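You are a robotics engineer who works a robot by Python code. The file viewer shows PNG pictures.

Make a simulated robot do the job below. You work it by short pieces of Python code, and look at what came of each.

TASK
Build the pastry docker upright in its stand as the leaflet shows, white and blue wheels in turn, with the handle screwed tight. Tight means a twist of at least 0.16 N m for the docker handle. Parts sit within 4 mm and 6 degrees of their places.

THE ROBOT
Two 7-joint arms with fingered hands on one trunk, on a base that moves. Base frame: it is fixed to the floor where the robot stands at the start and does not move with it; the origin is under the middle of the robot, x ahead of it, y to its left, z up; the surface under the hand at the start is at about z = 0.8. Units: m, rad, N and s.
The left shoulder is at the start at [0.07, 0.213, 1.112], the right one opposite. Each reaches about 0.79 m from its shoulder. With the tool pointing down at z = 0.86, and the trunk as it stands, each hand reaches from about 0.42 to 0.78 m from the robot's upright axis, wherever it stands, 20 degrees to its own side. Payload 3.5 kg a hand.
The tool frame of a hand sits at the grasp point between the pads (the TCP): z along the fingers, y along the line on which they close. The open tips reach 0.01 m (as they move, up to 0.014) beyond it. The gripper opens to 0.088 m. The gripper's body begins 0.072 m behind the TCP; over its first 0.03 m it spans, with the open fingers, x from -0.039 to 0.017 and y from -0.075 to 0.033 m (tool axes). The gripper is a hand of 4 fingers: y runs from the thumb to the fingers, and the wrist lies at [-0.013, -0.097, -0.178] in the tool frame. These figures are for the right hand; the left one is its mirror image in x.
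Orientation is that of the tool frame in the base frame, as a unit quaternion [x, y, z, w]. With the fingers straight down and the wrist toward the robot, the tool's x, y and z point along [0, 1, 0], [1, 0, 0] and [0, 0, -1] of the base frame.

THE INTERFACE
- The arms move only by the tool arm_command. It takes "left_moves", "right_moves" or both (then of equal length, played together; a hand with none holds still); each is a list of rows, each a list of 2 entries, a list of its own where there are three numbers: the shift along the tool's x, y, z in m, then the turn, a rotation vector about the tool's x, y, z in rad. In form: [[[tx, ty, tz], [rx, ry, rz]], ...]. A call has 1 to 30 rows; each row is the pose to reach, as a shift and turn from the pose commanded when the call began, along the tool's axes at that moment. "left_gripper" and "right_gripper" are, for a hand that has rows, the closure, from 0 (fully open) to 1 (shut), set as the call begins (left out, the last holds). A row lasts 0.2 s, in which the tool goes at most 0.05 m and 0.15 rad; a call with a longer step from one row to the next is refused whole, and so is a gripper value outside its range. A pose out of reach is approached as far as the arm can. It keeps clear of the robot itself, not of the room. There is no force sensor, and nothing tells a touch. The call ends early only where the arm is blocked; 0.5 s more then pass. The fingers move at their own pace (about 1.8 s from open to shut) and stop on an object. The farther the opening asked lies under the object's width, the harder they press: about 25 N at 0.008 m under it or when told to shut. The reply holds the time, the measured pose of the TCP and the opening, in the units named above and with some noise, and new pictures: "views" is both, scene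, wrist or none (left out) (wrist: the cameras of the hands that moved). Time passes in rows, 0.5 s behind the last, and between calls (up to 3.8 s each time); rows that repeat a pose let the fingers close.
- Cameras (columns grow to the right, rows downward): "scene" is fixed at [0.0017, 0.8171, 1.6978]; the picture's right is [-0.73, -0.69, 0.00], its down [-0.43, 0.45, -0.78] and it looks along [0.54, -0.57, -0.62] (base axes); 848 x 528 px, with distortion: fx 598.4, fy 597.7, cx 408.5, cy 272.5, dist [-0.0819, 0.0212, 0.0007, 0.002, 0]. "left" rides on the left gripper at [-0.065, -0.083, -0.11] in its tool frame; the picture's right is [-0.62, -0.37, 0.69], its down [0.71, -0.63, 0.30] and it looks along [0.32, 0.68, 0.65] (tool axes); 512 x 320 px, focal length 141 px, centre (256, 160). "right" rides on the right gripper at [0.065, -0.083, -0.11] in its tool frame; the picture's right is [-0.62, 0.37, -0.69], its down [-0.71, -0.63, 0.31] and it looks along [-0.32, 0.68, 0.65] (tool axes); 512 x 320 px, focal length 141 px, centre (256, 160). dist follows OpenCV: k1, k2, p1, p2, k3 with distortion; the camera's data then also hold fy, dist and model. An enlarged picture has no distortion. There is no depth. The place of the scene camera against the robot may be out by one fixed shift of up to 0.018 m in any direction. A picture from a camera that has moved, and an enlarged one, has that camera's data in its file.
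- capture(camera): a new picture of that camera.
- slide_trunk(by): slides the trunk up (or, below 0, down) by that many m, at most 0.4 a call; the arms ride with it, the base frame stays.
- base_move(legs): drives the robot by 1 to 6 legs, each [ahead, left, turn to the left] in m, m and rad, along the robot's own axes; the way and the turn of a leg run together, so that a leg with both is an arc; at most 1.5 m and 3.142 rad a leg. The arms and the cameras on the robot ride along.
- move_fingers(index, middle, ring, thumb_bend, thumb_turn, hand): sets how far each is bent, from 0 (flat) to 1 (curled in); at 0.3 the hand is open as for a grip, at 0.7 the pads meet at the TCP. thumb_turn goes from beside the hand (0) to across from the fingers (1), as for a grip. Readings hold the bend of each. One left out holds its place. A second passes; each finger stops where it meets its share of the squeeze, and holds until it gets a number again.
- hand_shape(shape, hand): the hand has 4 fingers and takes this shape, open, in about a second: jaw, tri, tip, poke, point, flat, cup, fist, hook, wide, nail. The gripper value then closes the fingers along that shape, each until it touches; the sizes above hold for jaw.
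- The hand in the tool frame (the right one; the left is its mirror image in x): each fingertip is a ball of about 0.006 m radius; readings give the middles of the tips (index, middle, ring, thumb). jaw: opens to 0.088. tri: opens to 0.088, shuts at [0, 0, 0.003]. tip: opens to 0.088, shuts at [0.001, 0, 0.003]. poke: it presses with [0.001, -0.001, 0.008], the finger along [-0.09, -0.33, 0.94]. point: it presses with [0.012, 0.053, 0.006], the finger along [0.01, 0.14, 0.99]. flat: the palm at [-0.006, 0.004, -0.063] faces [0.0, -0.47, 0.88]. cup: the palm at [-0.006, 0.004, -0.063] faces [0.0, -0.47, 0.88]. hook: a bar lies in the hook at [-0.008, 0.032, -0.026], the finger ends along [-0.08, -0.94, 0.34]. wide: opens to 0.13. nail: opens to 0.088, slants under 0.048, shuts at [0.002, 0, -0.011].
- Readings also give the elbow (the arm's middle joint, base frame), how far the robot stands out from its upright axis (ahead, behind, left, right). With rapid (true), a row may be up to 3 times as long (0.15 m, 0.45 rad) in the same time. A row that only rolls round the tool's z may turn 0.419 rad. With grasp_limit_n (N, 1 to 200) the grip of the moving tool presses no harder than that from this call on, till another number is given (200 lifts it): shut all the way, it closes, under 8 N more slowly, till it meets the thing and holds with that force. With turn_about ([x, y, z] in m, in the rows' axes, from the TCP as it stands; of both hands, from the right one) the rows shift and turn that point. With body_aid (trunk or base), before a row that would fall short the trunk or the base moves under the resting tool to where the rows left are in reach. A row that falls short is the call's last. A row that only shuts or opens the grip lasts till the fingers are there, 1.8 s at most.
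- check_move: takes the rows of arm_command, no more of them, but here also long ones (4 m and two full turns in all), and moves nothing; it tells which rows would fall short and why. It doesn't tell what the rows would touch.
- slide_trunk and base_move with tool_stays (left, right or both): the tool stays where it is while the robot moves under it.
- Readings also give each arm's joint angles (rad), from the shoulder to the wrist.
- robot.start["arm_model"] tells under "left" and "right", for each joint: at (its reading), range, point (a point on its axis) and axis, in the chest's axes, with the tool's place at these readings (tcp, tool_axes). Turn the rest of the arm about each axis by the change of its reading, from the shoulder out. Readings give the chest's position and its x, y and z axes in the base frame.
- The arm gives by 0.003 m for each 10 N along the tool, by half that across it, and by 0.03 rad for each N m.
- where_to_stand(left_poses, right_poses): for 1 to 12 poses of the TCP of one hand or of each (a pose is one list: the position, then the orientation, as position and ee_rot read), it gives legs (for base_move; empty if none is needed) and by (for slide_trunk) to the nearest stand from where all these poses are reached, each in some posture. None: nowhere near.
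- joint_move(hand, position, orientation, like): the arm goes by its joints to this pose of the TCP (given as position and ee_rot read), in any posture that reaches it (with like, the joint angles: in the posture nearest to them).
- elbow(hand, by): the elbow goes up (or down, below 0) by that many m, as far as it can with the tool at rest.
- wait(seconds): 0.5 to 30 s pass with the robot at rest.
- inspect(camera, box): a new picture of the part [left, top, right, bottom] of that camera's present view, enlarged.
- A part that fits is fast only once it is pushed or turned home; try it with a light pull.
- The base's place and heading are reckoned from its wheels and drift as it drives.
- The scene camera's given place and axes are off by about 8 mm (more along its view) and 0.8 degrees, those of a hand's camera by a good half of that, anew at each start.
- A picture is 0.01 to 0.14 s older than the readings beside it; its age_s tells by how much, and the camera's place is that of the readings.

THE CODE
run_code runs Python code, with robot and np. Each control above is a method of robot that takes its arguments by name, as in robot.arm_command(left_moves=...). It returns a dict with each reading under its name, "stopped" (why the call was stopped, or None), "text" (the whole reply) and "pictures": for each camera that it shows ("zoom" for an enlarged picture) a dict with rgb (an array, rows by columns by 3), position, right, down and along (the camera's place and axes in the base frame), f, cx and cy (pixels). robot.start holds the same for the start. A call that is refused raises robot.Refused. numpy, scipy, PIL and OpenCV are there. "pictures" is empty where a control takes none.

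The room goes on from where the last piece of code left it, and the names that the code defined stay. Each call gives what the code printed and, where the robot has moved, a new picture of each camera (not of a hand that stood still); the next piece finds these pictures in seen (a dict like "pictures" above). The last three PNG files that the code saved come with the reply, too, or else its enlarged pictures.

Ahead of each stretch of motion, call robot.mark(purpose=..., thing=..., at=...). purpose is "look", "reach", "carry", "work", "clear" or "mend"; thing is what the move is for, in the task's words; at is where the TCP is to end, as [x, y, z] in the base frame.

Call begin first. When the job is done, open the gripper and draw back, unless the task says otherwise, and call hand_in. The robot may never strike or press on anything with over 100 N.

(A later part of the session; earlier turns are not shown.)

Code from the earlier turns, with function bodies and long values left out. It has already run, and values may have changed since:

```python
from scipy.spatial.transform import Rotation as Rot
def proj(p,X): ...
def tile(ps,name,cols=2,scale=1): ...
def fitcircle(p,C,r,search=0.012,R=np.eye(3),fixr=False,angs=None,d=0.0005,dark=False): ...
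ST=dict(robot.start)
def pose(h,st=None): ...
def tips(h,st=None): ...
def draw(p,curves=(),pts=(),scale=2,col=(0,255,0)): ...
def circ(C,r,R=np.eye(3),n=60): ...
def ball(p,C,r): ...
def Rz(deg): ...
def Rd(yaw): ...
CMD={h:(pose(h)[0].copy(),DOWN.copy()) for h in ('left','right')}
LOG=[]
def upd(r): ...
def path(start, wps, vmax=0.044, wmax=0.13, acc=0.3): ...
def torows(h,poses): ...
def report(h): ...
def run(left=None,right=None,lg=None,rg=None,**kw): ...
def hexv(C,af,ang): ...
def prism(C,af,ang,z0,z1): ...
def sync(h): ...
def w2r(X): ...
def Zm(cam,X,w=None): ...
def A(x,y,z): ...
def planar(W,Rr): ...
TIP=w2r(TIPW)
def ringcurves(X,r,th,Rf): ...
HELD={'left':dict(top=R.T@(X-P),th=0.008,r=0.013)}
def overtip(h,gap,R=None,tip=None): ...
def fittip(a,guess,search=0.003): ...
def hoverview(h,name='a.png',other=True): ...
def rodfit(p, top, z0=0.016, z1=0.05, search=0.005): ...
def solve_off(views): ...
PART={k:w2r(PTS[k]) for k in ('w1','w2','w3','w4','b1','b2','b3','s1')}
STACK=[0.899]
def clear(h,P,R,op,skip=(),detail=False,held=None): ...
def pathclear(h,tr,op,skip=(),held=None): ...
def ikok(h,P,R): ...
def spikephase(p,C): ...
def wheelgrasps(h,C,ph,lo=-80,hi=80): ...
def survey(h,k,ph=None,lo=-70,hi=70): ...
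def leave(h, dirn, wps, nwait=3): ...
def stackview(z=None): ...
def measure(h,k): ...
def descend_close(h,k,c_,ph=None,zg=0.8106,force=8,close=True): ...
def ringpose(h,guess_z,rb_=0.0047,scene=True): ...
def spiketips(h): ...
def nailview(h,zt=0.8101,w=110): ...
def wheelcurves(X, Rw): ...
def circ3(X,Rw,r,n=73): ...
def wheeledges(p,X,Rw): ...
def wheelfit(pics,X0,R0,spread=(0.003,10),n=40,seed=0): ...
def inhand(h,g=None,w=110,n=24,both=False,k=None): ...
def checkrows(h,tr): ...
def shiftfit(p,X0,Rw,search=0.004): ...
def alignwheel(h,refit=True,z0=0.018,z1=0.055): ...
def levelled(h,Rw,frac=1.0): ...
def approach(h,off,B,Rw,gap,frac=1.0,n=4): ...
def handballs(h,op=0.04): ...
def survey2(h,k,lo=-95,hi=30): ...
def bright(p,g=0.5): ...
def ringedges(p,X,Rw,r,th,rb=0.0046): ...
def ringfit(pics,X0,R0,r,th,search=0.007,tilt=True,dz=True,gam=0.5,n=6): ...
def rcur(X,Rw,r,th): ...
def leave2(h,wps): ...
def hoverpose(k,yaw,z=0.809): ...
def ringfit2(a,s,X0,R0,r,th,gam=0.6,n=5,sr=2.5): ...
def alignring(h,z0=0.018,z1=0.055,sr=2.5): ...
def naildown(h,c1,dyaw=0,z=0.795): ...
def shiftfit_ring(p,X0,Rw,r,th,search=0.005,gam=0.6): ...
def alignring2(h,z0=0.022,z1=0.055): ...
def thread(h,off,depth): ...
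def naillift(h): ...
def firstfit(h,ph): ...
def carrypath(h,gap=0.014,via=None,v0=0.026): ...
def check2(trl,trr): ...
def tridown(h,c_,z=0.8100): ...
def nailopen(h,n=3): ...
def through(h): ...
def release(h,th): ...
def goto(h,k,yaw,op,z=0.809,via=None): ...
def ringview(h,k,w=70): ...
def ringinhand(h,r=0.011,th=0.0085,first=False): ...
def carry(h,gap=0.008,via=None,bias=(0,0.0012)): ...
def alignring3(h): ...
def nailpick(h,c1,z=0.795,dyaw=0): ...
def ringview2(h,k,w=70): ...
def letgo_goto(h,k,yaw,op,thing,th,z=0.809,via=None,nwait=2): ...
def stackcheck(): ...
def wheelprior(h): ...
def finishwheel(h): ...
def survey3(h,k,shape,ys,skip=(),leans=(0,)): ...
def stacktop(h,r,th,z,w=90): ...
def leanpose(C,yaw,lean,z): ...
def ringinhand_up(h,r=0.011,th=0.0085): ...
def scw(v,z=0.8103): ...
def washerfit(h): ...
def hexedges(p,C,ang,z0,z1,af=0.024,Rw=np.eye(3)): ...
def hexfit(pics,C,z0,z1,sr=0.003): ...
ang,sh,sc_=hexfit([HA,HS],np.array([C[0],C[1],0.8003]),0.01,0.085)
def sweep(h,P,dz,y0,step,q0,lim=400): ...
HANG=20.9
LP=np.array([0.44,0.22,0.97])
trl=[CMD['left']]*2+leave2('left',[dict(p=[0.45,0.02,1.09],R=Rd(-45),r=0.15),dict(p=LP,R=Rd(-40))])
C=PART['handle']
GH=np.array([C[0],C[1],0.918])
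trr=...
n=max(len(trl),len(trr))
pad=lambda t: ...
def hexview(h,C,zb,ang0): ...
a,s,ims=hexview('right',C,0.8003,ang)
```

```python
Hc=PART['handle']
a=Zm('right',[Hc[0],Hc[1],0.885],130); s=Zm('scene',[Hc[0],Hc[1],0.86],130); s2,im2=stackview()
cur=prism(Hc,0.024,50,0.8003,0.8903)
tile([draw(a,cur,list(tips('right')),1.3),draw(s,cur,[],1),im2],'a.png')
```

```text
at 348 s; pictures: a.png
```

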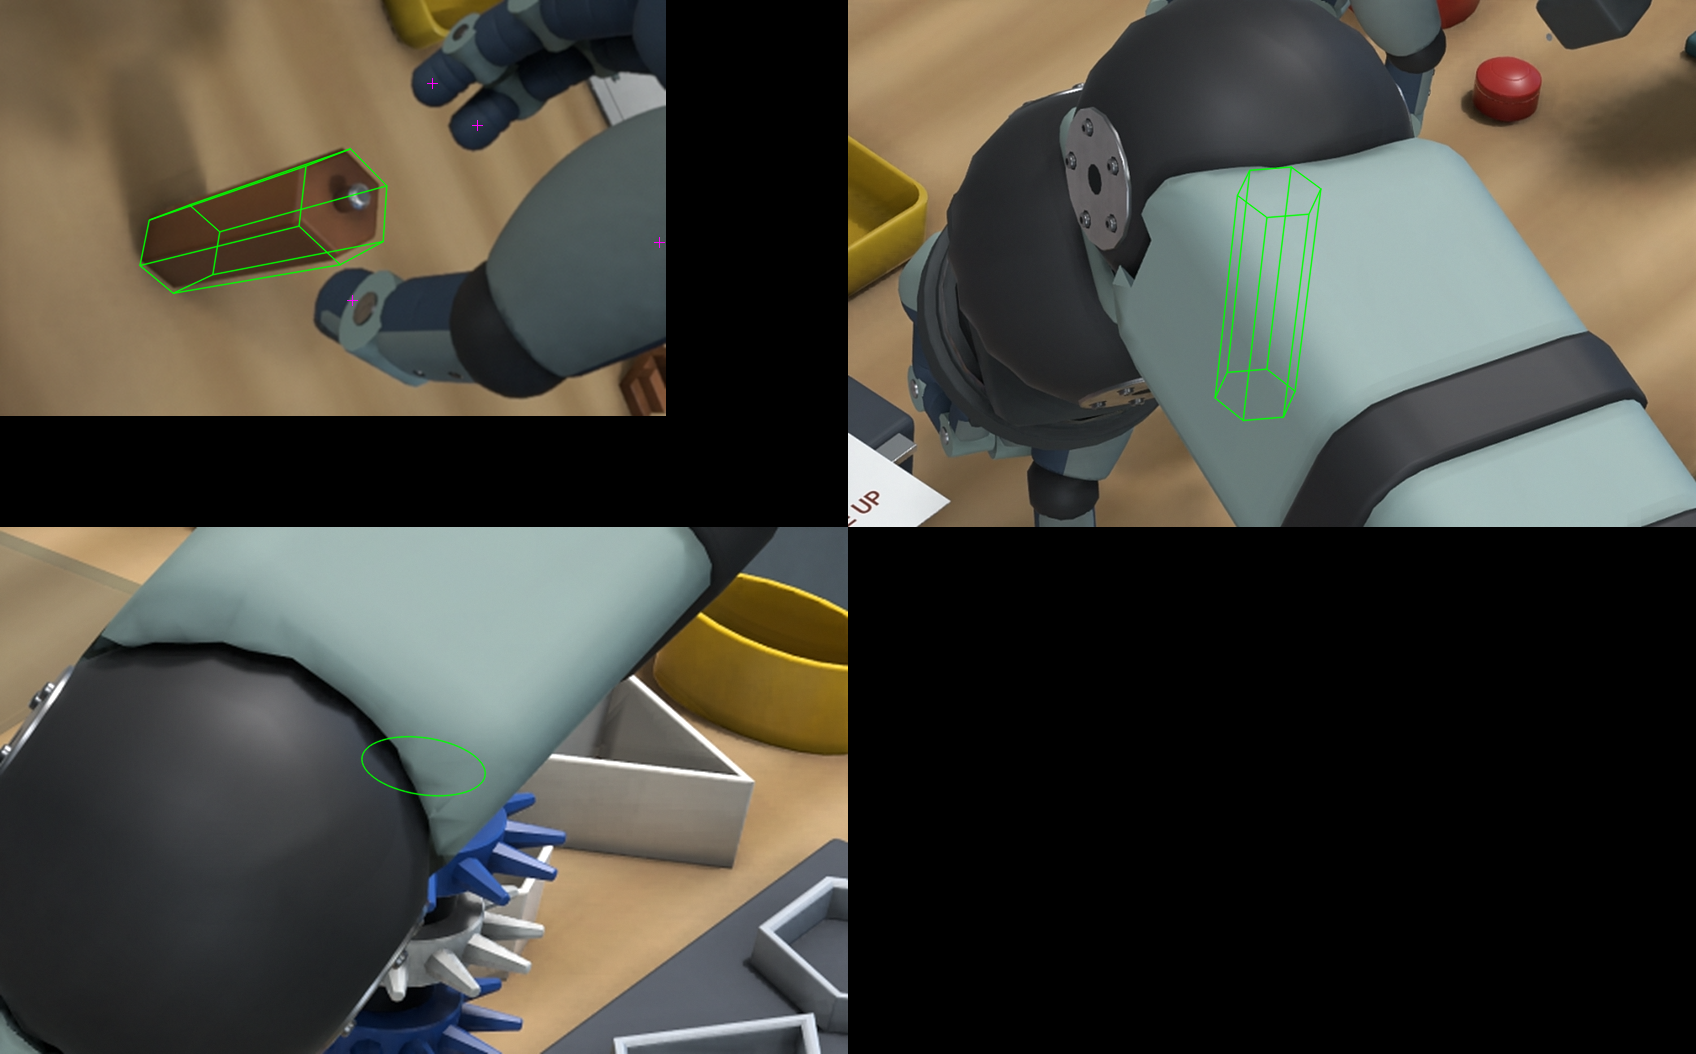

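```python
h='right'; c=CMD[h]; P,R=pose(h)
G=np.array([*(P+R@[0.0017,-0.0003,0])[:2],0.8755]); G[:2]+=(c[0]-P)[:2]
tr=path(c,[dict(p=G+[0,0,0.024],v=0.012,r=0.004),dict(p=G,v=0.009)])
print(G,len(tr),pathclear(h,tr,0.041,skip=('handle',)))
robot.mark(purpose='reach',thing='loose handle',at=G.tolist())
r=run(right=tr)
Hc=PART['handle']; P,R=pose(h)
a=Zm('right',[Hc[0],Hc[1],0.878],150)
pin,r_,sc2=fitcircle(a,np.array([Hc[0],Hc[1],0.8985]),0.002,0.005,fixr=True); print('pin in tool',np.round(R.T@(pin-P)*1e3,1))
ang,sh,sc_=hexfit([a],np.array([Hc[0],Hc[1],0.8003]),0.02,0.06); print(ang,sh,sc_)
cur=prism(Hc,0.024,50,0.8003,0.8903)+[circ(pin,0.002)]
tile([draw(a,cur+[ball(a,t,0.006) for t in tips(h)[[0,1,3]]],[],2.5)],'a.png',cols=1)
```

```text
[ 0.5217 -0.0103  0.8755] 5 ((np.float64(104.3), 'tray'), 4)
right t 349.5 pos [ 0.5194 -0.01    0.8774] err mm [-2.3  0.3  1.9] rot mrad [-4.4  0.6  2.3] w 0.0412 chest z 1.1564
  q [1.95, -0.22, 0.99, 1.625, 0.829, 0.307, -0.094] tips [[0.0083, 0.0266, 0.0035], [-0.0076, 0.0272, 0.0026], [-0.0213, -0.0046, -0.0467], [0.0001, -0.0269, 0.0028]]
pin in tool [ -0.3  -0.8 -21.1]
48.20433059827161 [0.4837] 6.140804297383876
at 350 s; pictures: scene, right, a.png
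```

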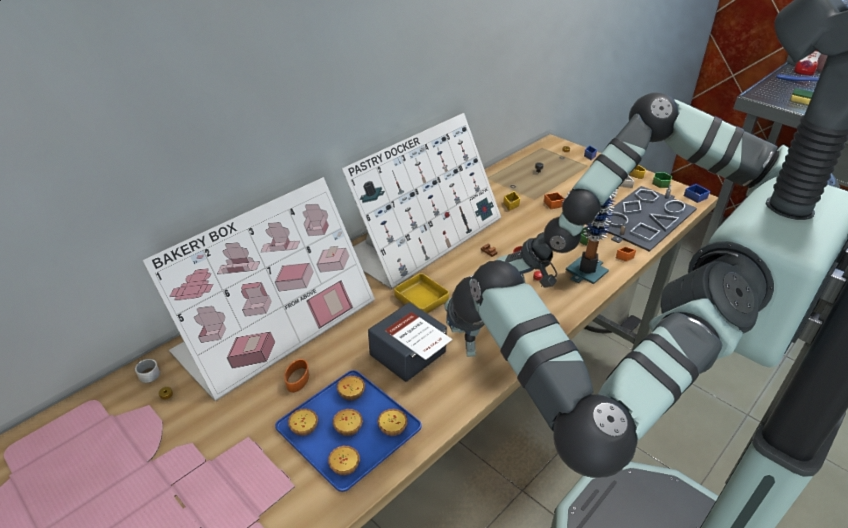

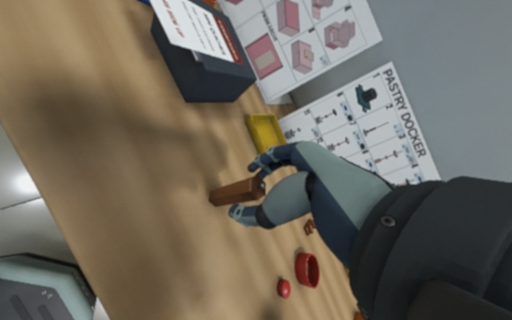

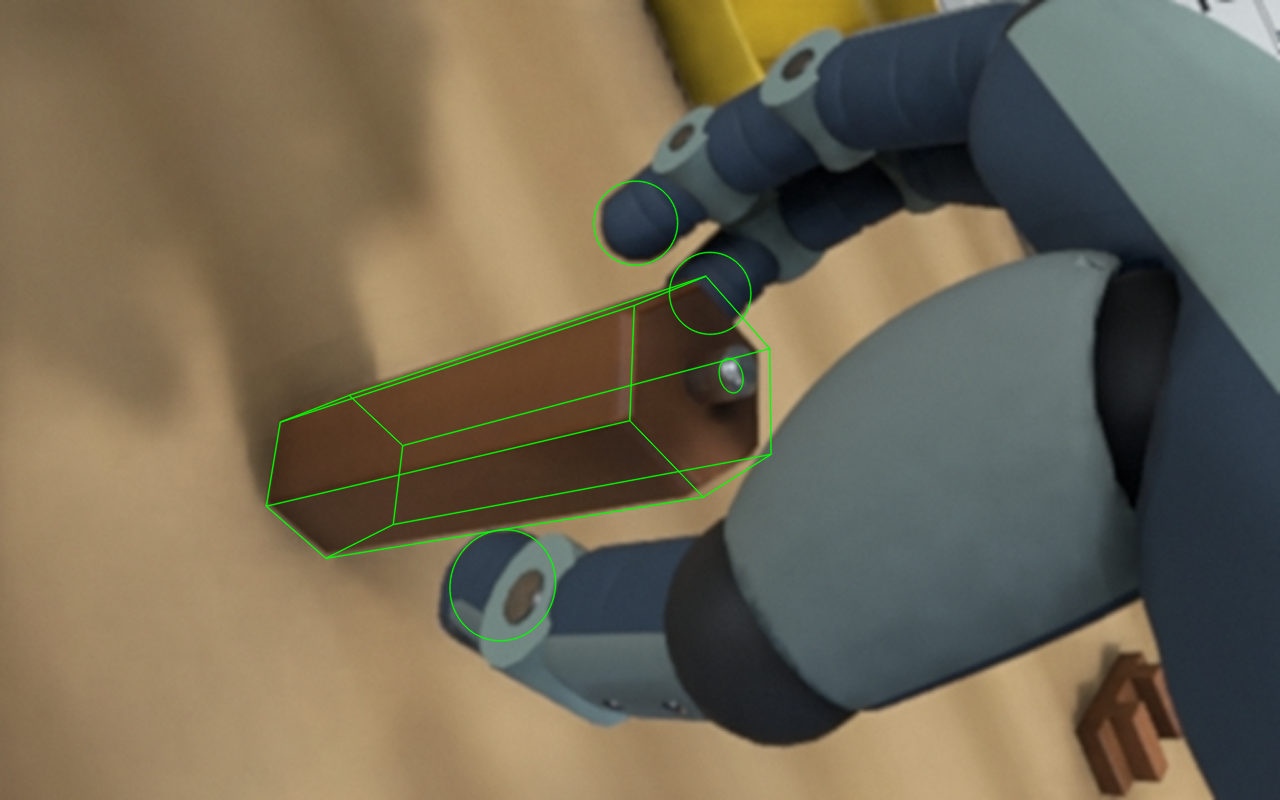

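```python
h='right'; c=CMD[h]
r=run(right=[c],rg=1.0,grasp_limit_n=14)
print(r['text'][:600])
P,R=pose(h)
a=Zm('right',[Hc[0],Hc[1],0.878],150)
cur=prism([P[0],P[1]],0.024,HANG+30,0.8003,0.8903)
tile([draw(a,cur+[ball(a,t,0.006) for t in tips(h)[[0,1,3]]],[],2.5)],'a.png',cols=1)
```

```text
right t 351.0 pos [ 0.5195 -0.01    0.8774] err mm [-2.2  0.3  1.9] rot mrad [-4.4  0.6  2.3] w 0.0196 chest z 1.1564
  q [1.95, -0.22, 0.99, 1.625, 0.829, 0.307, -0.094] tips [[0.0073, 0.0125, 0.0023], [-0.0069, 0.016, 0.0038], [-0.0205, -0.0046, -0.0486], [0.0011, -0.0147, 0.0021]]
time_s: 351.0
left_position: [0.4399, 0.22, 0.9687]
left_ee_rot: [0.907, 0.421, 0.0, -0.002]
left_gripper_width: 0.0416
left_shape: nail
left_bend: [0.58, 0.93, 0.95, 0.38, 1.0]
left_fingertips: [[-0.0009, 0.027, -0.0103], [0.0073, -0.0032, -0.0387], [0.0212, -0.0057, -0.0465], [0.0, -0.028, -0.0106]]
left_joint angles: [2.199, 1.663, 1.21, 2.131, 1.182, -0.206, -1.696]
left_elbow: [0.1289, 0.385, 1.1477]
right_position: [0.5195, -0.01, 0.8774]
right_ee_rot: [0.566, 0.824, -0.002, 0.001]
right_gripper_width: 0.0196
right_shape: tri
right_bend: [0.65, 0.61, 0.97, 0.6, 1.0]
right_fingertips: [[0
at 351 s; pictures: scene, right, a.png
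```

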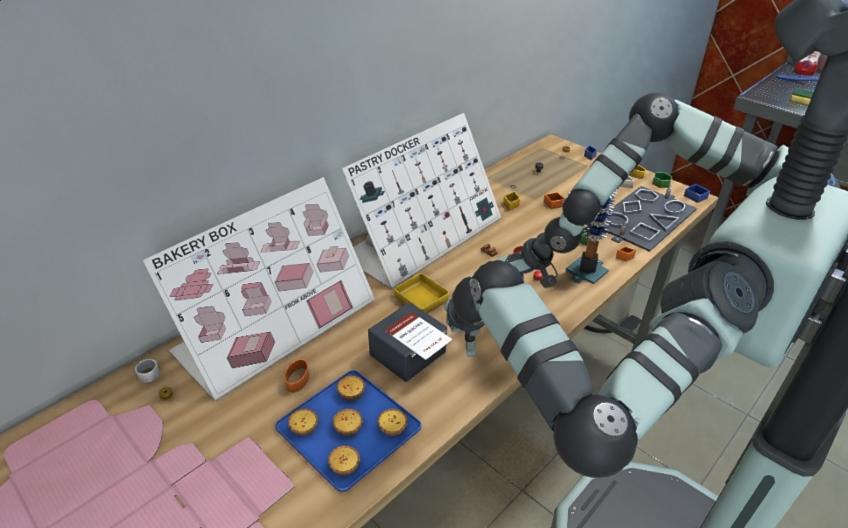

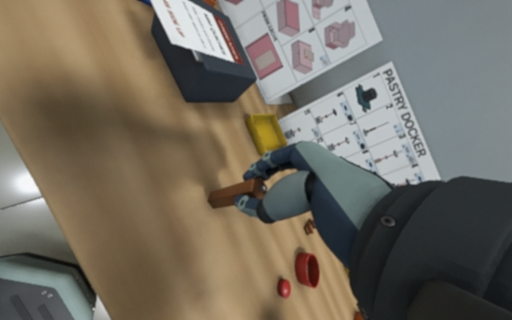

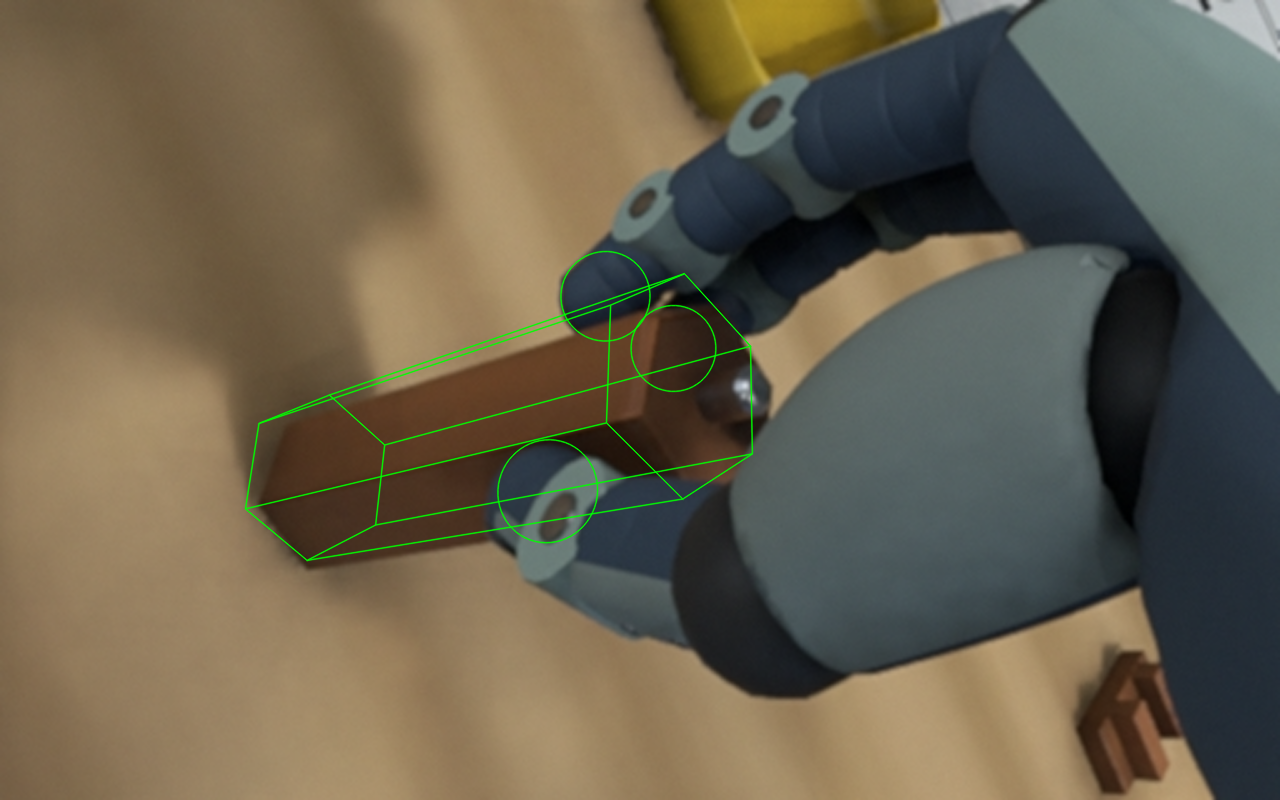

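```python
a=Zm('right',[Hc[0],Hc[1],0.868],90)
print(a['position'],a['f'])
b=bright(a,0.55)
tile([draw(b,[],[],3)],'a.png',cols=1)
```

```text
[0.4191 0.0238 0.9939] 801.3
at 351 s; pictures: a.png
```

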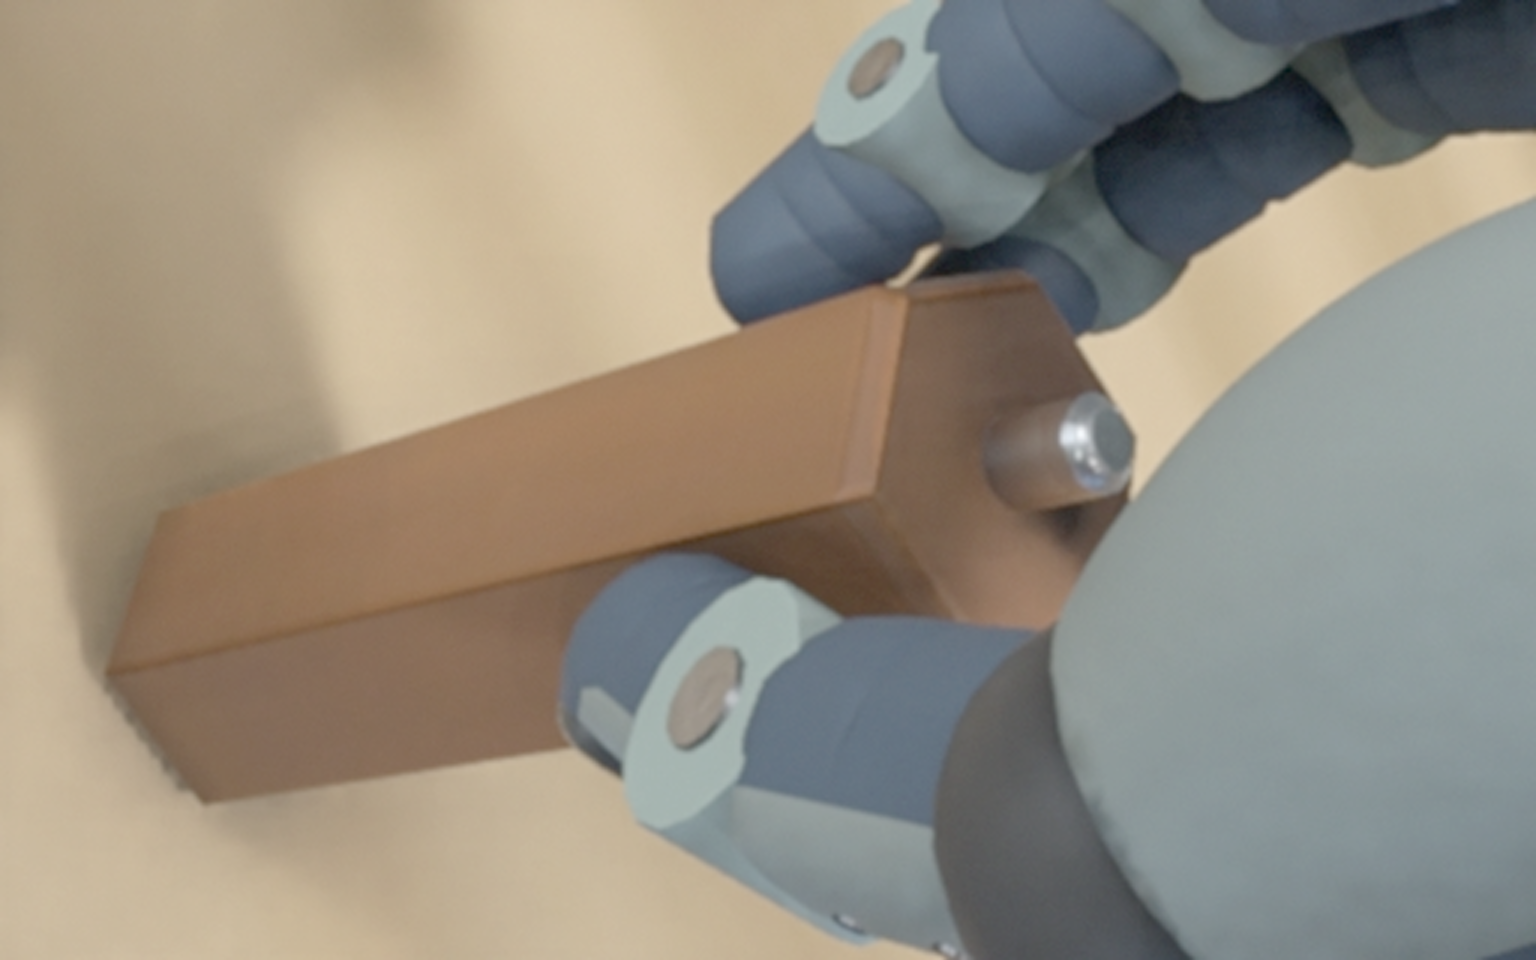

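```python
from scipy.optimize import least_squares
def hpose(p,obs,C0,ang0,zprior=None,scale=3):
    # obs: list of (vertex index or None, AF, height over the bottom, u, v)
    def pts(v):
        Rw=Rot.from_rotvec([v[3],v[4],0]).as_matrix()@Rz(np.degrees(v[5])); 
        return np.array([v[:3]+Rw@(np.array([0,0,z])+(0 if k is None else af/np.sqrt(3)*np.array([np.cos(k*np.pi/3),np.sin(k*np.pi/3),0]))) for k,af,z,_,_ in obs]),Rw
    uv=(np.array([o[3:] for o in obs])+0.5)/scale-0.5
    def f(v):
        e=(proj(p,pts(v)[0])-uv).ravel()
        return np.append(e,(v[2]-zprior)*1000) if zprior else e
    s=least_squares(f,[*C0,0,0,np.radians(ang0)],x_scale=[1e-3]*3+[1e-2]*3); v=s.x
    return v[:3],pts(v)[1],np.round(s.fun,1)
P,R=pose('right')
for k in range(6): print(k,np.round(proj(a,hexv([P[0],P[1],0.8903],0.022,35)[k])*3))
obs=[(1,0.022,0.09,907,297),(2,0.022,0.09,873,496),(0,0.022,0.09,1030,283),(1,0.024,0.0005,160,516),(2,0.024,0.0005,106,674),(3,0.024,0.0005,207,803),(None,0,0.0982,1108,435)]
for ang0 in (35,95):
    C,Rw,e=hpose(a,obs,[P[0],P[1],0.8003],ang0,0.8003); print(C,np.degrees(Rw[:2,2]),np.degrees(np.arctan2(Rw[1,0],Rw[0,0])),e)
    g=C+Rw[:,2]*(P[2]-0.0025-C[2]); print('at grip, in tool',R.T@(g-P)*1e3)
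    print('tips in handle frame',np.round((tips('right')-C)@Rw*1e3,1))
```

```text
0 [996. 244.]
1 [850. 247.]
2 [799. 438.]
3 [910. 622.]
4 [1059.  597.]
5 [1094.  411.]
[ 0.5214 -0.0137  0.7985] [ 1.7098 -0.6201] 39.93535854004647 [-1.3  0.7 -0.4 -0.6  1.5 -1.3 -0.1 -0.4  0.2  0.5 -0.3  0.1  0.7  0.8 -1.8]
at grip, in tool [-5.7699  2.3022  2.5562]
tips in handle frame [[ 13.9   9.1  76.6]
 [ 12.6  -5.5  75.5]
 [-11.9 -10.1 127.8]
 [-13.9  12.   76.4]]
[ 0.5214 -0.0137  0.7985] [ 1.7098 -0.6201] 39.9353585769538 [-1.3  0.7 -0.4 -0.6  1.5 -1.3 -0.1 -0.4  0.2  0.5 -0.3  0.1  0.7  0.8 -1.8]
at grip, in tool [-5.7699  2.3022  2.5562]
tips in handle frame [[ 13.9   9.1  76.6]
 [ 12.6  -5.5  75.5]
 [-11.9 -10.1 127.8]
 [-13.9  12.   76.4]]
at 351 s; pictures: none, as the robot has not moved
```

```python
h='right'
for k,v in ST.items():
    if 'allow' in k or 'trunk' in k or 'elbow' in k or 'chest' in k: print(k,v)
am=robot.start['arm_model']['right']
print([j['range'] for j in am['joints']] if 'joints' in am else am)
c=CMD[h]
T=np.array([TIP[0],TIP[1],1.165])
def chk(h,poses):
    return robot.check_move(**{h+'_moves':torows(h,poses)})['text']
base=[(c[0]+[0,0,0.15],c[1]),(np.array([0.50,-0.12,1.17]),Rd(60)),(T,Rd(100))]
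print(chk(h,base+[(T,Rd(y)) for y in (130,160,180,200,220,240)]))
print(chk(h,base+[(T-[0,0,0.03],Rd(y)) for y in (70,40,10,-20,-50,-80,-100,-120,-140)]))
```

```text
left_elbow [0.1289, 0.385, 1.1477]
right_elbow [0.3835, -0.2541, 1.2462]
trunk travel left (down, up) [-0.72, 0.12]
chest position [0.0515, -0.1234, 1.1564]
chest axes [[0.9999, -0.0101, -0.0026], [0.0101, 0.9999, -0.0022], [0.0026, 0.0022, 1.0]]
right joints allow a turn about the tool's z of [0.349, -2.269]
left joints allow a turn about the tool's z of [1.047, -0.873]
{'at': [2.94385, 0.06754, -0.56968, 2.21517, -0.37804, -0.13701, -0.3906], 'range': [[-1.15192, 2.96706], [-0.40143, 2.56563], [-2.56563, 2.56563], [0.03491, 2.51327], [-1.46608, 1.46608], [-2.00713, 2.00713], [-3.00197, 3.00197]], 'point': [[0.0672, -0.1447, 0.0004], [0.0672, -0.2122, 0.0005], [0.0843, -0.2181, 0.0871], [0.148, -0.2475, 0.2835], [0.286, -0.3449, 0.1372], [0.3366, -0.3487, 0.0857], [0.3699, -0.3487, 0.0419]], 'axis': [[0.0, -1.0, 0.0006], [0.981, -0.0001, -0.194], [0.1935, -0.067, 0.9788], [0.5401, 0.8402, -0.0493], [-0.6468, 0.3768, -0.6631], [-0.3032, -0.9248, -0.2299], [0.605, -0.0004, -0.7962]], 'slides': [False, False, False, False, False, False, False], 'tcp': [0.4342, -0.3361, -0.0918], 'tool_axes': [[0.0, 1.0, -0.0005], [1.0, 0.0001, 0.004], [0.004, -0.0005, -1.0]]}
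right hand would fall short: row 8, 9 (row 8: the arm would meet the robot's body; short by 0.0 m and 0.733 rad; another posture of the arm reaches the last pose; with body_aid the robot looks for a place from which the rows are in reach)
right fingertips at the last pose, as now bent (base frame): [[0.477, -0.321, 1.163], [0.463, -0.318, 1.163], [0.461, -0.292, 1.215], [0.485, -0.295, 1.164]]
right hand would fall short: row 11, 12 (row 11: the arm would meet the robot's body; short by 0.0 m and 0.279 rad; another posture of the arm reaches the last pose; with body_aid the robot looks for a place from which the rows are in reach)
right fingertips at the last pose, as now bent (base frame): [[0.472, -0.32, 1.133], [0.46, -0.312, 1.133], [0.467, -0.288, 1.185], [0.489, -0.298, 1.134]]
at 351 s; pictures: scene
```

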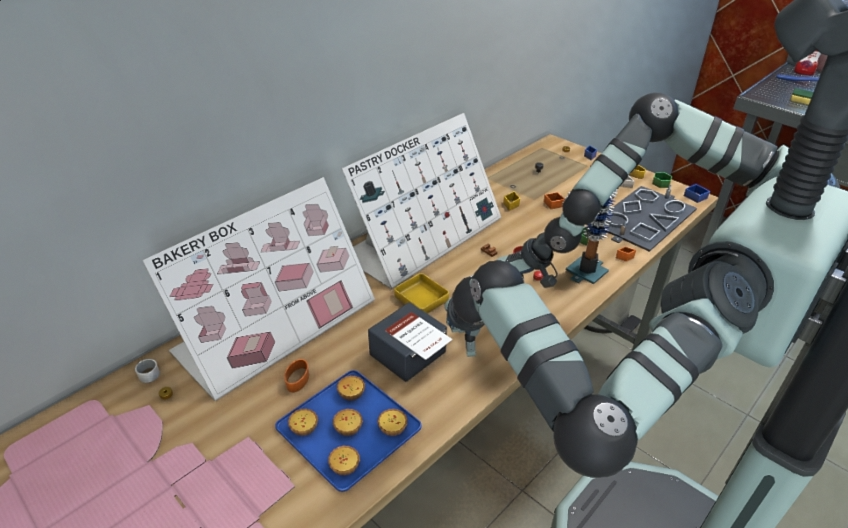

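```python
def rng(dz,zs=(1.165,1.135)):
    T=np.array([TIP[0],TIP[1],zs[0]-dz]); T2=np.array([TIP[0],TIP[1],zs[1]-dz])
    base=[(c[0]+[0,0,0.08],c[1]),(np.array([0.50,-0.12,T[2]]),Rd(60)),(T,Rd(100))]
    ys=[130,160,180,190,200,210,220,230,240,250,260]
    t=chk(h,base+[(T,Rd(y)) for y in ys]); print(dz,'up  ',dict(enumerate(ys,4)),'\n  ',t.split('\n')[0][:160])
    ys=[70,40,10,-20,-50,-80,-90,-100,-110,-120,-130,-140]
    t=chk(h,base+[(T2,Rd(y)) for y in ys]); print(dz,'down',dict(enumerate(ys,4)),'\n  ',t.split('\n')[0][:160])
for dz in (0,0.05,0.1): rng(dz)
```

```text
0 up   {4: 130, 5: 160, 6: 180, 7: 190, 8: 200, 9: 210, 10: 220, 11: 230, 12: 240, 13: 250, 14: 260} 
   right hand would fall short: row 9, 10, 11, 12, 13, 14 (row 9: the arm would meet the robot's body; short by 0.0 m and 0.942 rad; the last pose is in reach with
0 down {4: 70, 5: 40, 6: 10, 7: -20, 8: -50, 9: -80, 10: -90, 11: -100, 12: -110, 13: -120, 14: -130, 15: -140} 
   right hand would fall short: row 12, 13, 14, 15 (row 12: the arm would meet the robot's body; short by 0.0 m and 0.087 rad; another posture of the arm reaches t
0.05 up   {4: 130, 5: 160, 6: 180, 7: 190, 8: 200, 9: 210, 10: 220, 11: 230, 12: 240, 13: 250, 14: 260} 
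   right hand would fall short: row 9, 10, 11, 12, 13 (row 9: the arm would meet the robot's body; short by 0.0 m and 0.681 rad; another posture of the arm reaches
0.05 down {4: 70, 5: 40, 6: 10, 7: -20, 8: -50, 9: -80, 10: -90, 11: -100, 12: -110, 13: -120, 14: -130, 15: -140} 
   right hand would fall short: row 14, 15 (row 14: the arm would meet the robot's body; short by 0.001 m and 0.175 rad; the last pose is in reach with the trunk m
0.1 up   {4: 130, 5: 160, 6: 180, 7: 190, 8: 200, 9: 210, 10: 220, 11: 230, 12: 240, 13: 250, 14: 260} 
   right hand would fall short: row 9, 10, 11 (row 9: the arm would meet the robot's body; short by 0.0 m and 0.401 rad; another posture of the arm reaches the las
0.1 down {4: 70, 5: 40, 6: 10, 7: -20, 8: -50, 9: -80, 10: -90, 11: -100, 12: -110, 13: -120, 14: -130, 15: -140} 
   every row is in reach
at 351 s; pictures: scene
```

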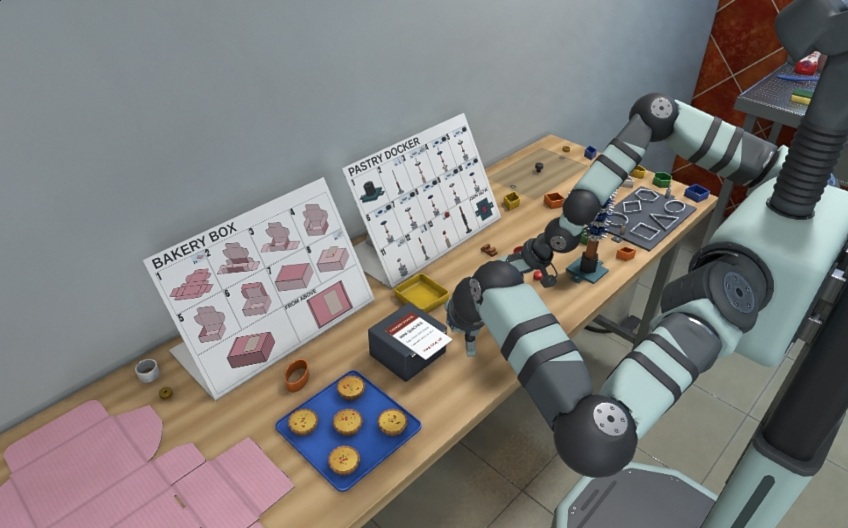

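```python
robot.mark(purpose='carry',thing='loose handle',at=[float(TIP[0]),float(TIP[1]),1.162])
z0=ST['chest position'][2]
r=robot.slide_trunk(by=0.1); upd(r); print(r['stopped'])
dz=ST['chest position'][2]-z0; print(dz)
for hh in('left','right'): CMD[hh]=(CMD[hh][0]+[0,0,dz],CMD[hh][1]); report(hh)
PART.pop('handle',None)
P,R=pose('right')
a=Zm('right',P+R@[-0.003,0,0.0095],90); s=Zm('scene',P+[0,0,-0.04],110)
tile([draw(bright(a,0.55),[],[],2),draw(s,[],[],1)],'a.png')
```

```text
None
0.0988
left t 352.8 pos [0.4414 0.2221 1.069 ] err mm [1.4 2.1 0.2] rot mrad [ 0.   0.  -1.7] w 0.0416 chest z 1.2552
  q [2.11, 1.662, 1.3, 2.135, 1.176, -0.211, -1.691] tips [[-0.0009, 0.027, -0.0103], [0.0073, -0.0032, -0.0387], [0.0212, -0.0057, -0.0465], [0.0, -0.028, -0.0106]]
right t 352.8 pos [ 0.5209 -0.0099  0.9764] err mm [-0.8  0.4  2.1] rot mrad [-4.4  0.6  2.3] w 0.0177 chest z 1.2552
  q [1.95, -0.215, 0.998, 1.627, 0.836, 0.309, -0.099] tips [[0.0068, 0.0107, 0.0029], [-0.0087, 0.0157, 0.0035], [-0.0223, -0.0043, -0.0552], [0.0, -0.0156, 0.0018]]
at 353 s; pictures: scene, right, left
```

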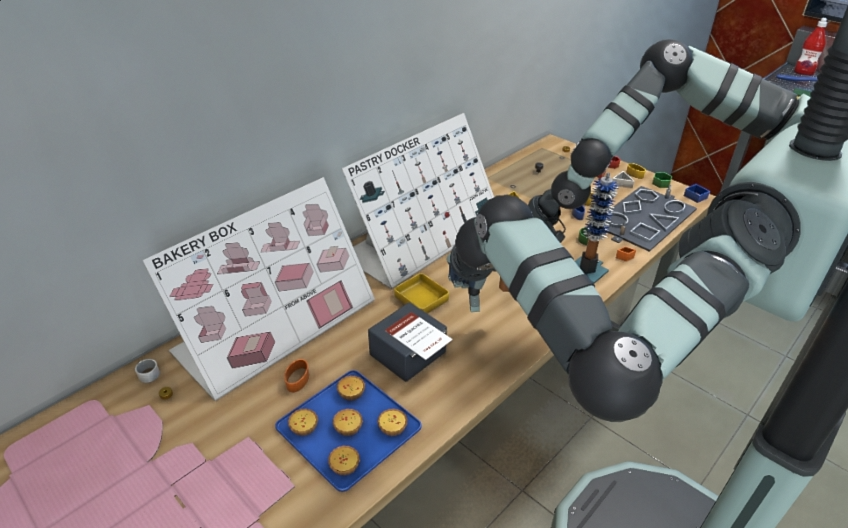

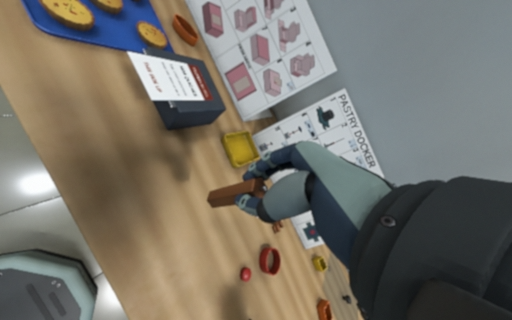

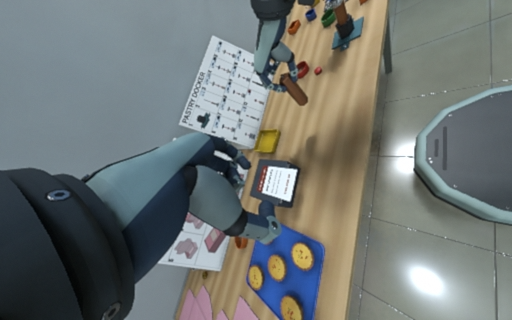

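```python
P,R=pose('right')
a=Zm('right',P+R@[-0.003,0,0.0095],90); l=Zm('left',P+[0,0,-0.02],70); s2,im2=stackview()
cur=prism(P+R@[-0.005,0,0],0.024,40,P[2]-0.0771,P[2]+0.0129)
tile([draw(bright(a,0.55),[],[],1.65),draw(bright(l,0.6),cur,list(tips('right')),1.65),im2],'a.png')
```

```text
at 353 s; pictures: a.png
```

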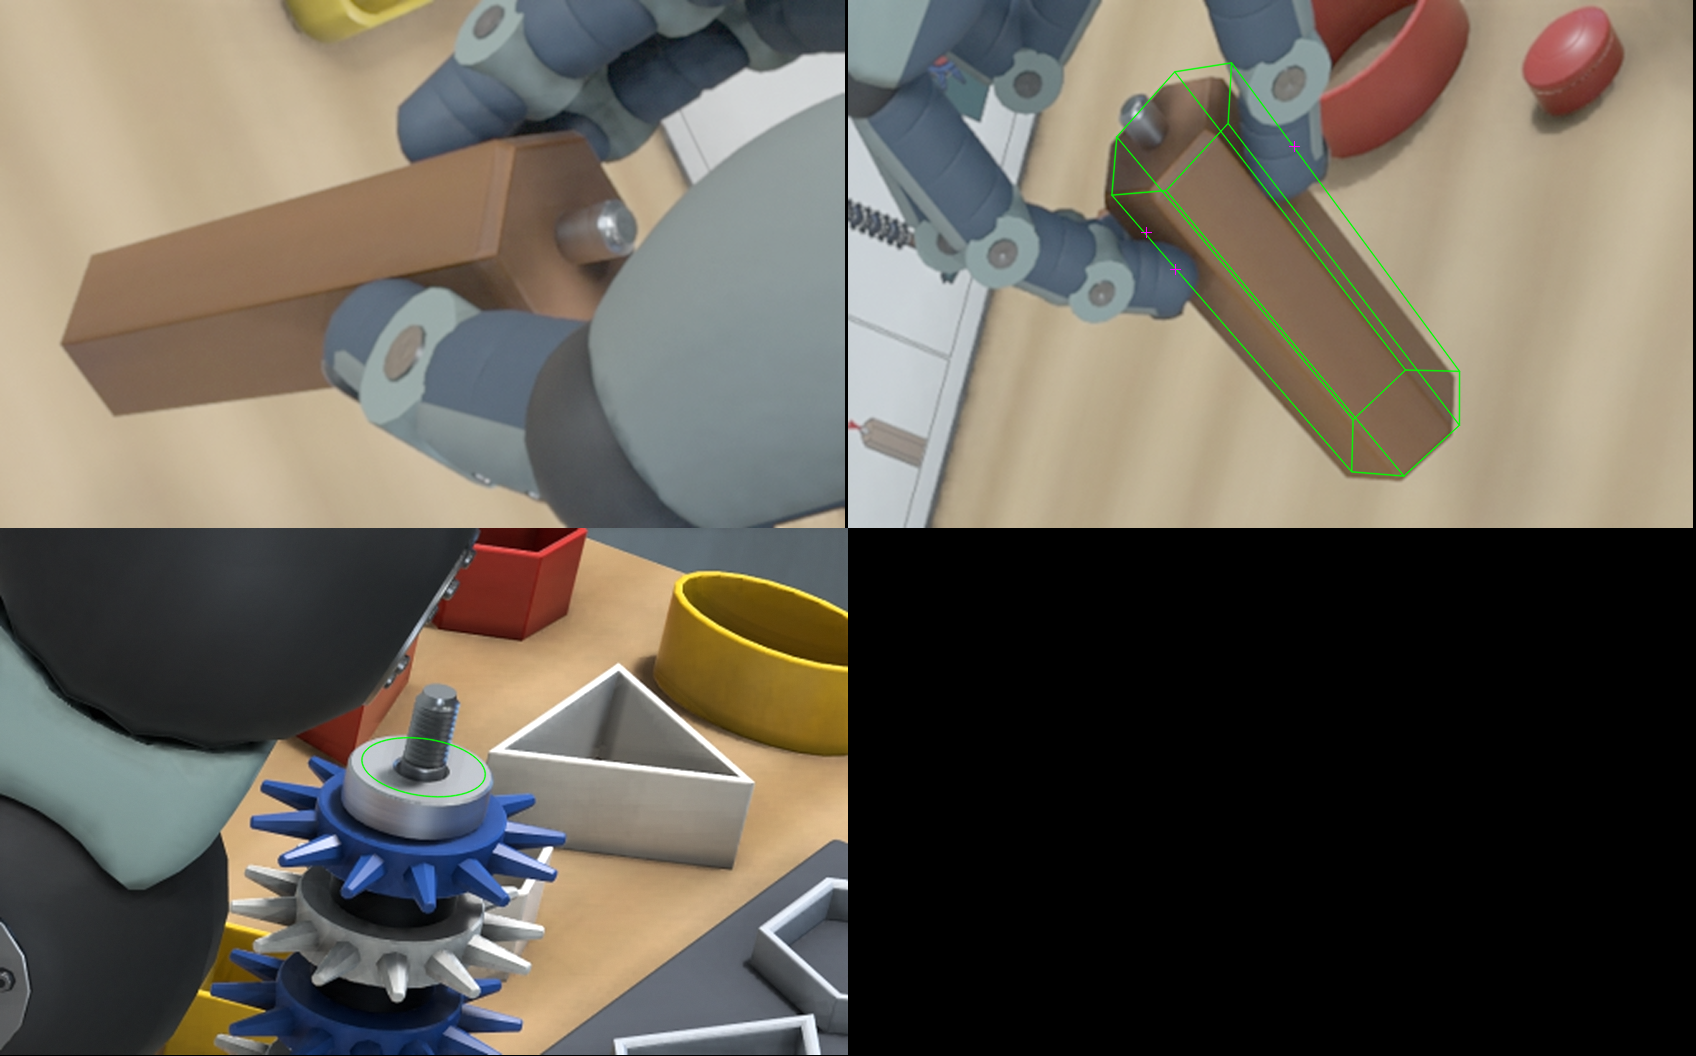

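```python
r=robot.capture(camera='right'); print(r.keys()); print(r['text'][:1500])
for L_ in LOG[-4:]: print(L_.get('time_s'),L_.get('right_fingertips'),L_.get('right_bend'),L_.get('right_gripper_width'))
sc_=1.65
obsR=[(1,0.022,0.09,511,149),(2,0.022,0.09,497,254),(0,0.022,0.09,585,138),(1,0.024,0.0005,92,256),(2,0.024,0.0005,64,343),(3,0.024,0.0005,115,415),(None,0,0.0982,620,223)]
C,Rw,e=hpose(a,obsR,[P[0],P[1],P[2]-0.077],40,P[2]-0.0785,scale=sc_); print(C,np.degrees(Rw[:2,2]),np.degrees(np.arctan2(Rw[1,0],Rw[0,0])),e)
g=C+Rw[:,2]*(P[2]-0.0025-C[2]); print('at grip, in tool',R.T@(g-P)*1e3,'bottom in tool',R.T@(C-P)*1e3)
print('tips in handle frame',np.round((tips('right')-C)@Rw*1e3,1))
```

```text
dict_keys(['stopped', 'text', 'taken', 'pictures'])
taken
348.2 [[0.0083, 0.0266, 0.0035], [-0.0076, 0.0272, 0.0026], [-0.0213, -0.0046, -0.0467], [0.0001, -0.0269, 0.0028]] [0.51, 0.51, 0.95, 0.51, 1.0] 0.0412
349.5 [[0.0083, 0.0266, 0.0035], [-0.0076, 0.0272, 0.0026], [-0.0213, -0.0046, -0.0467], [0.0001, -0.0269, 0.0028]] [0.51, 0.51, 0.95, 0.51, 1.0] 0.0412
351.0 [[0.0073, 0.0125, 0.0023], [-0.0069, 0.016, 0.0038], [-0.0205, -0.0046, -0.0486], [0.0011, -0.0147, 0.0021]] [0.65, 0.61, 0.97, 0.6, 1.0] 0.0196
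352.8 [[0.0068, 0.0107, 0.0029], [-0.0087, 0.0157, 0.0035], [-0.0223, -0.0043, -0.0552], [0.0, -0.0156, 0.0018]] [0.66, 0.61, 1.0, 0.61, 1.0] 0.0177
[ 0.523  -0.0122  0.8966] [ 2.4236 -2.0124] 39.59028425852534 [ 0.8 -0.9 -1.4 -0.2 -1.7 -0.3  0.4  0.  -0.8  0.4  0.5 -0.3  2.3  1.2 -1.3]
at grip, in tool [-6.6553  3.2334  2.636 ] bottom in tool [-2.6445  1.3223 79.8288]
tips in handle frame [[ 11.4  10.4  76.5]
 [ 11.2  -5.9  76.9]
 [-12.5  -9.1 135.7]
 [-15.7  12.3  77.3]]
at 353 s; pictures: none, as the robot has not moved
```

```python
h='right'; c=CMD[h]; Y0=190
offT=np.array([-0.0035,0.001,0])
T=np.array([TIP[0],TIP[1],TIP[2]+0.013+0.0785])-Rd(Y0)@offT
tr=path(c,[dict(p=[0.507,-0.12,1.155],R=Rd(105),v=0.035,r=0.06),dict(p=T+[0,0.004,0.010],R=Rd(Y0-3),v=0.03,r=0.008),dict(p=T,R=Rd(Y0),v=0.008)])
print(len(tr),T,pathclear(h,tr,0.02),checkrows(h,tr))
print(min((round(float(np.hypot(*(p-TIP)[:2])),3),round(float(p[2]-0.079-TIP[2]),3)) for p,_ in tr if p[2]-0.079<TIP[2]+0.01))
t=checkrows(h,tr)
if t.startswith('every row'):
    r=run(right=tr)
    P,R=pose(h)
    a=Zm('right',P+R@[-0.003,0,0.03],110); s=Zm('scene',TIP+[0,0,0.04],95)
    cur=prism(P+R@offT,0.024,Y0+19,P[2]-0.0785,P[2]+0.0115)+[circ(TIP,0.003),circ([TIP[0],TIP[1],1.056],0.013)]
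    tile([draw(bright(a,0.6),cur,[],1.65),draw(s,cur,[],1)],'a.png')
```

```text
26 [ 0.479  -0.3106  1.1624] ((np.float64(83.2), 'rod'), 25) every row is in reach
right fingertips at the last pose, as now bent (base frame): [[0.468, -0.319, 1.161], [0.461, -0.305, 1.161], [0.478, -0.289, 1.219], [0.493, -0.308, 1.162]]
(0.137, 0.01)
right t 359.0 pos [ 0.4781 -0.3102  1.1636] err mm [-0.9  0.4  1.2] rot mrad [-0.5  5.6 -0.4] w 0.0184 chest z 1.2557
  q [2.487, -0.061, -0.005, 1.485, -0.618, -1.655, -2.677] tips [[0.0082, 0.0117, 0.0018], [-0.0094, 0.0152, 0.0032], [-0.0223, -0.0043, -0.0552], [0.0, -0.0156, 0.0018]]
at 359 s; pictures: scene, right, a.png
```

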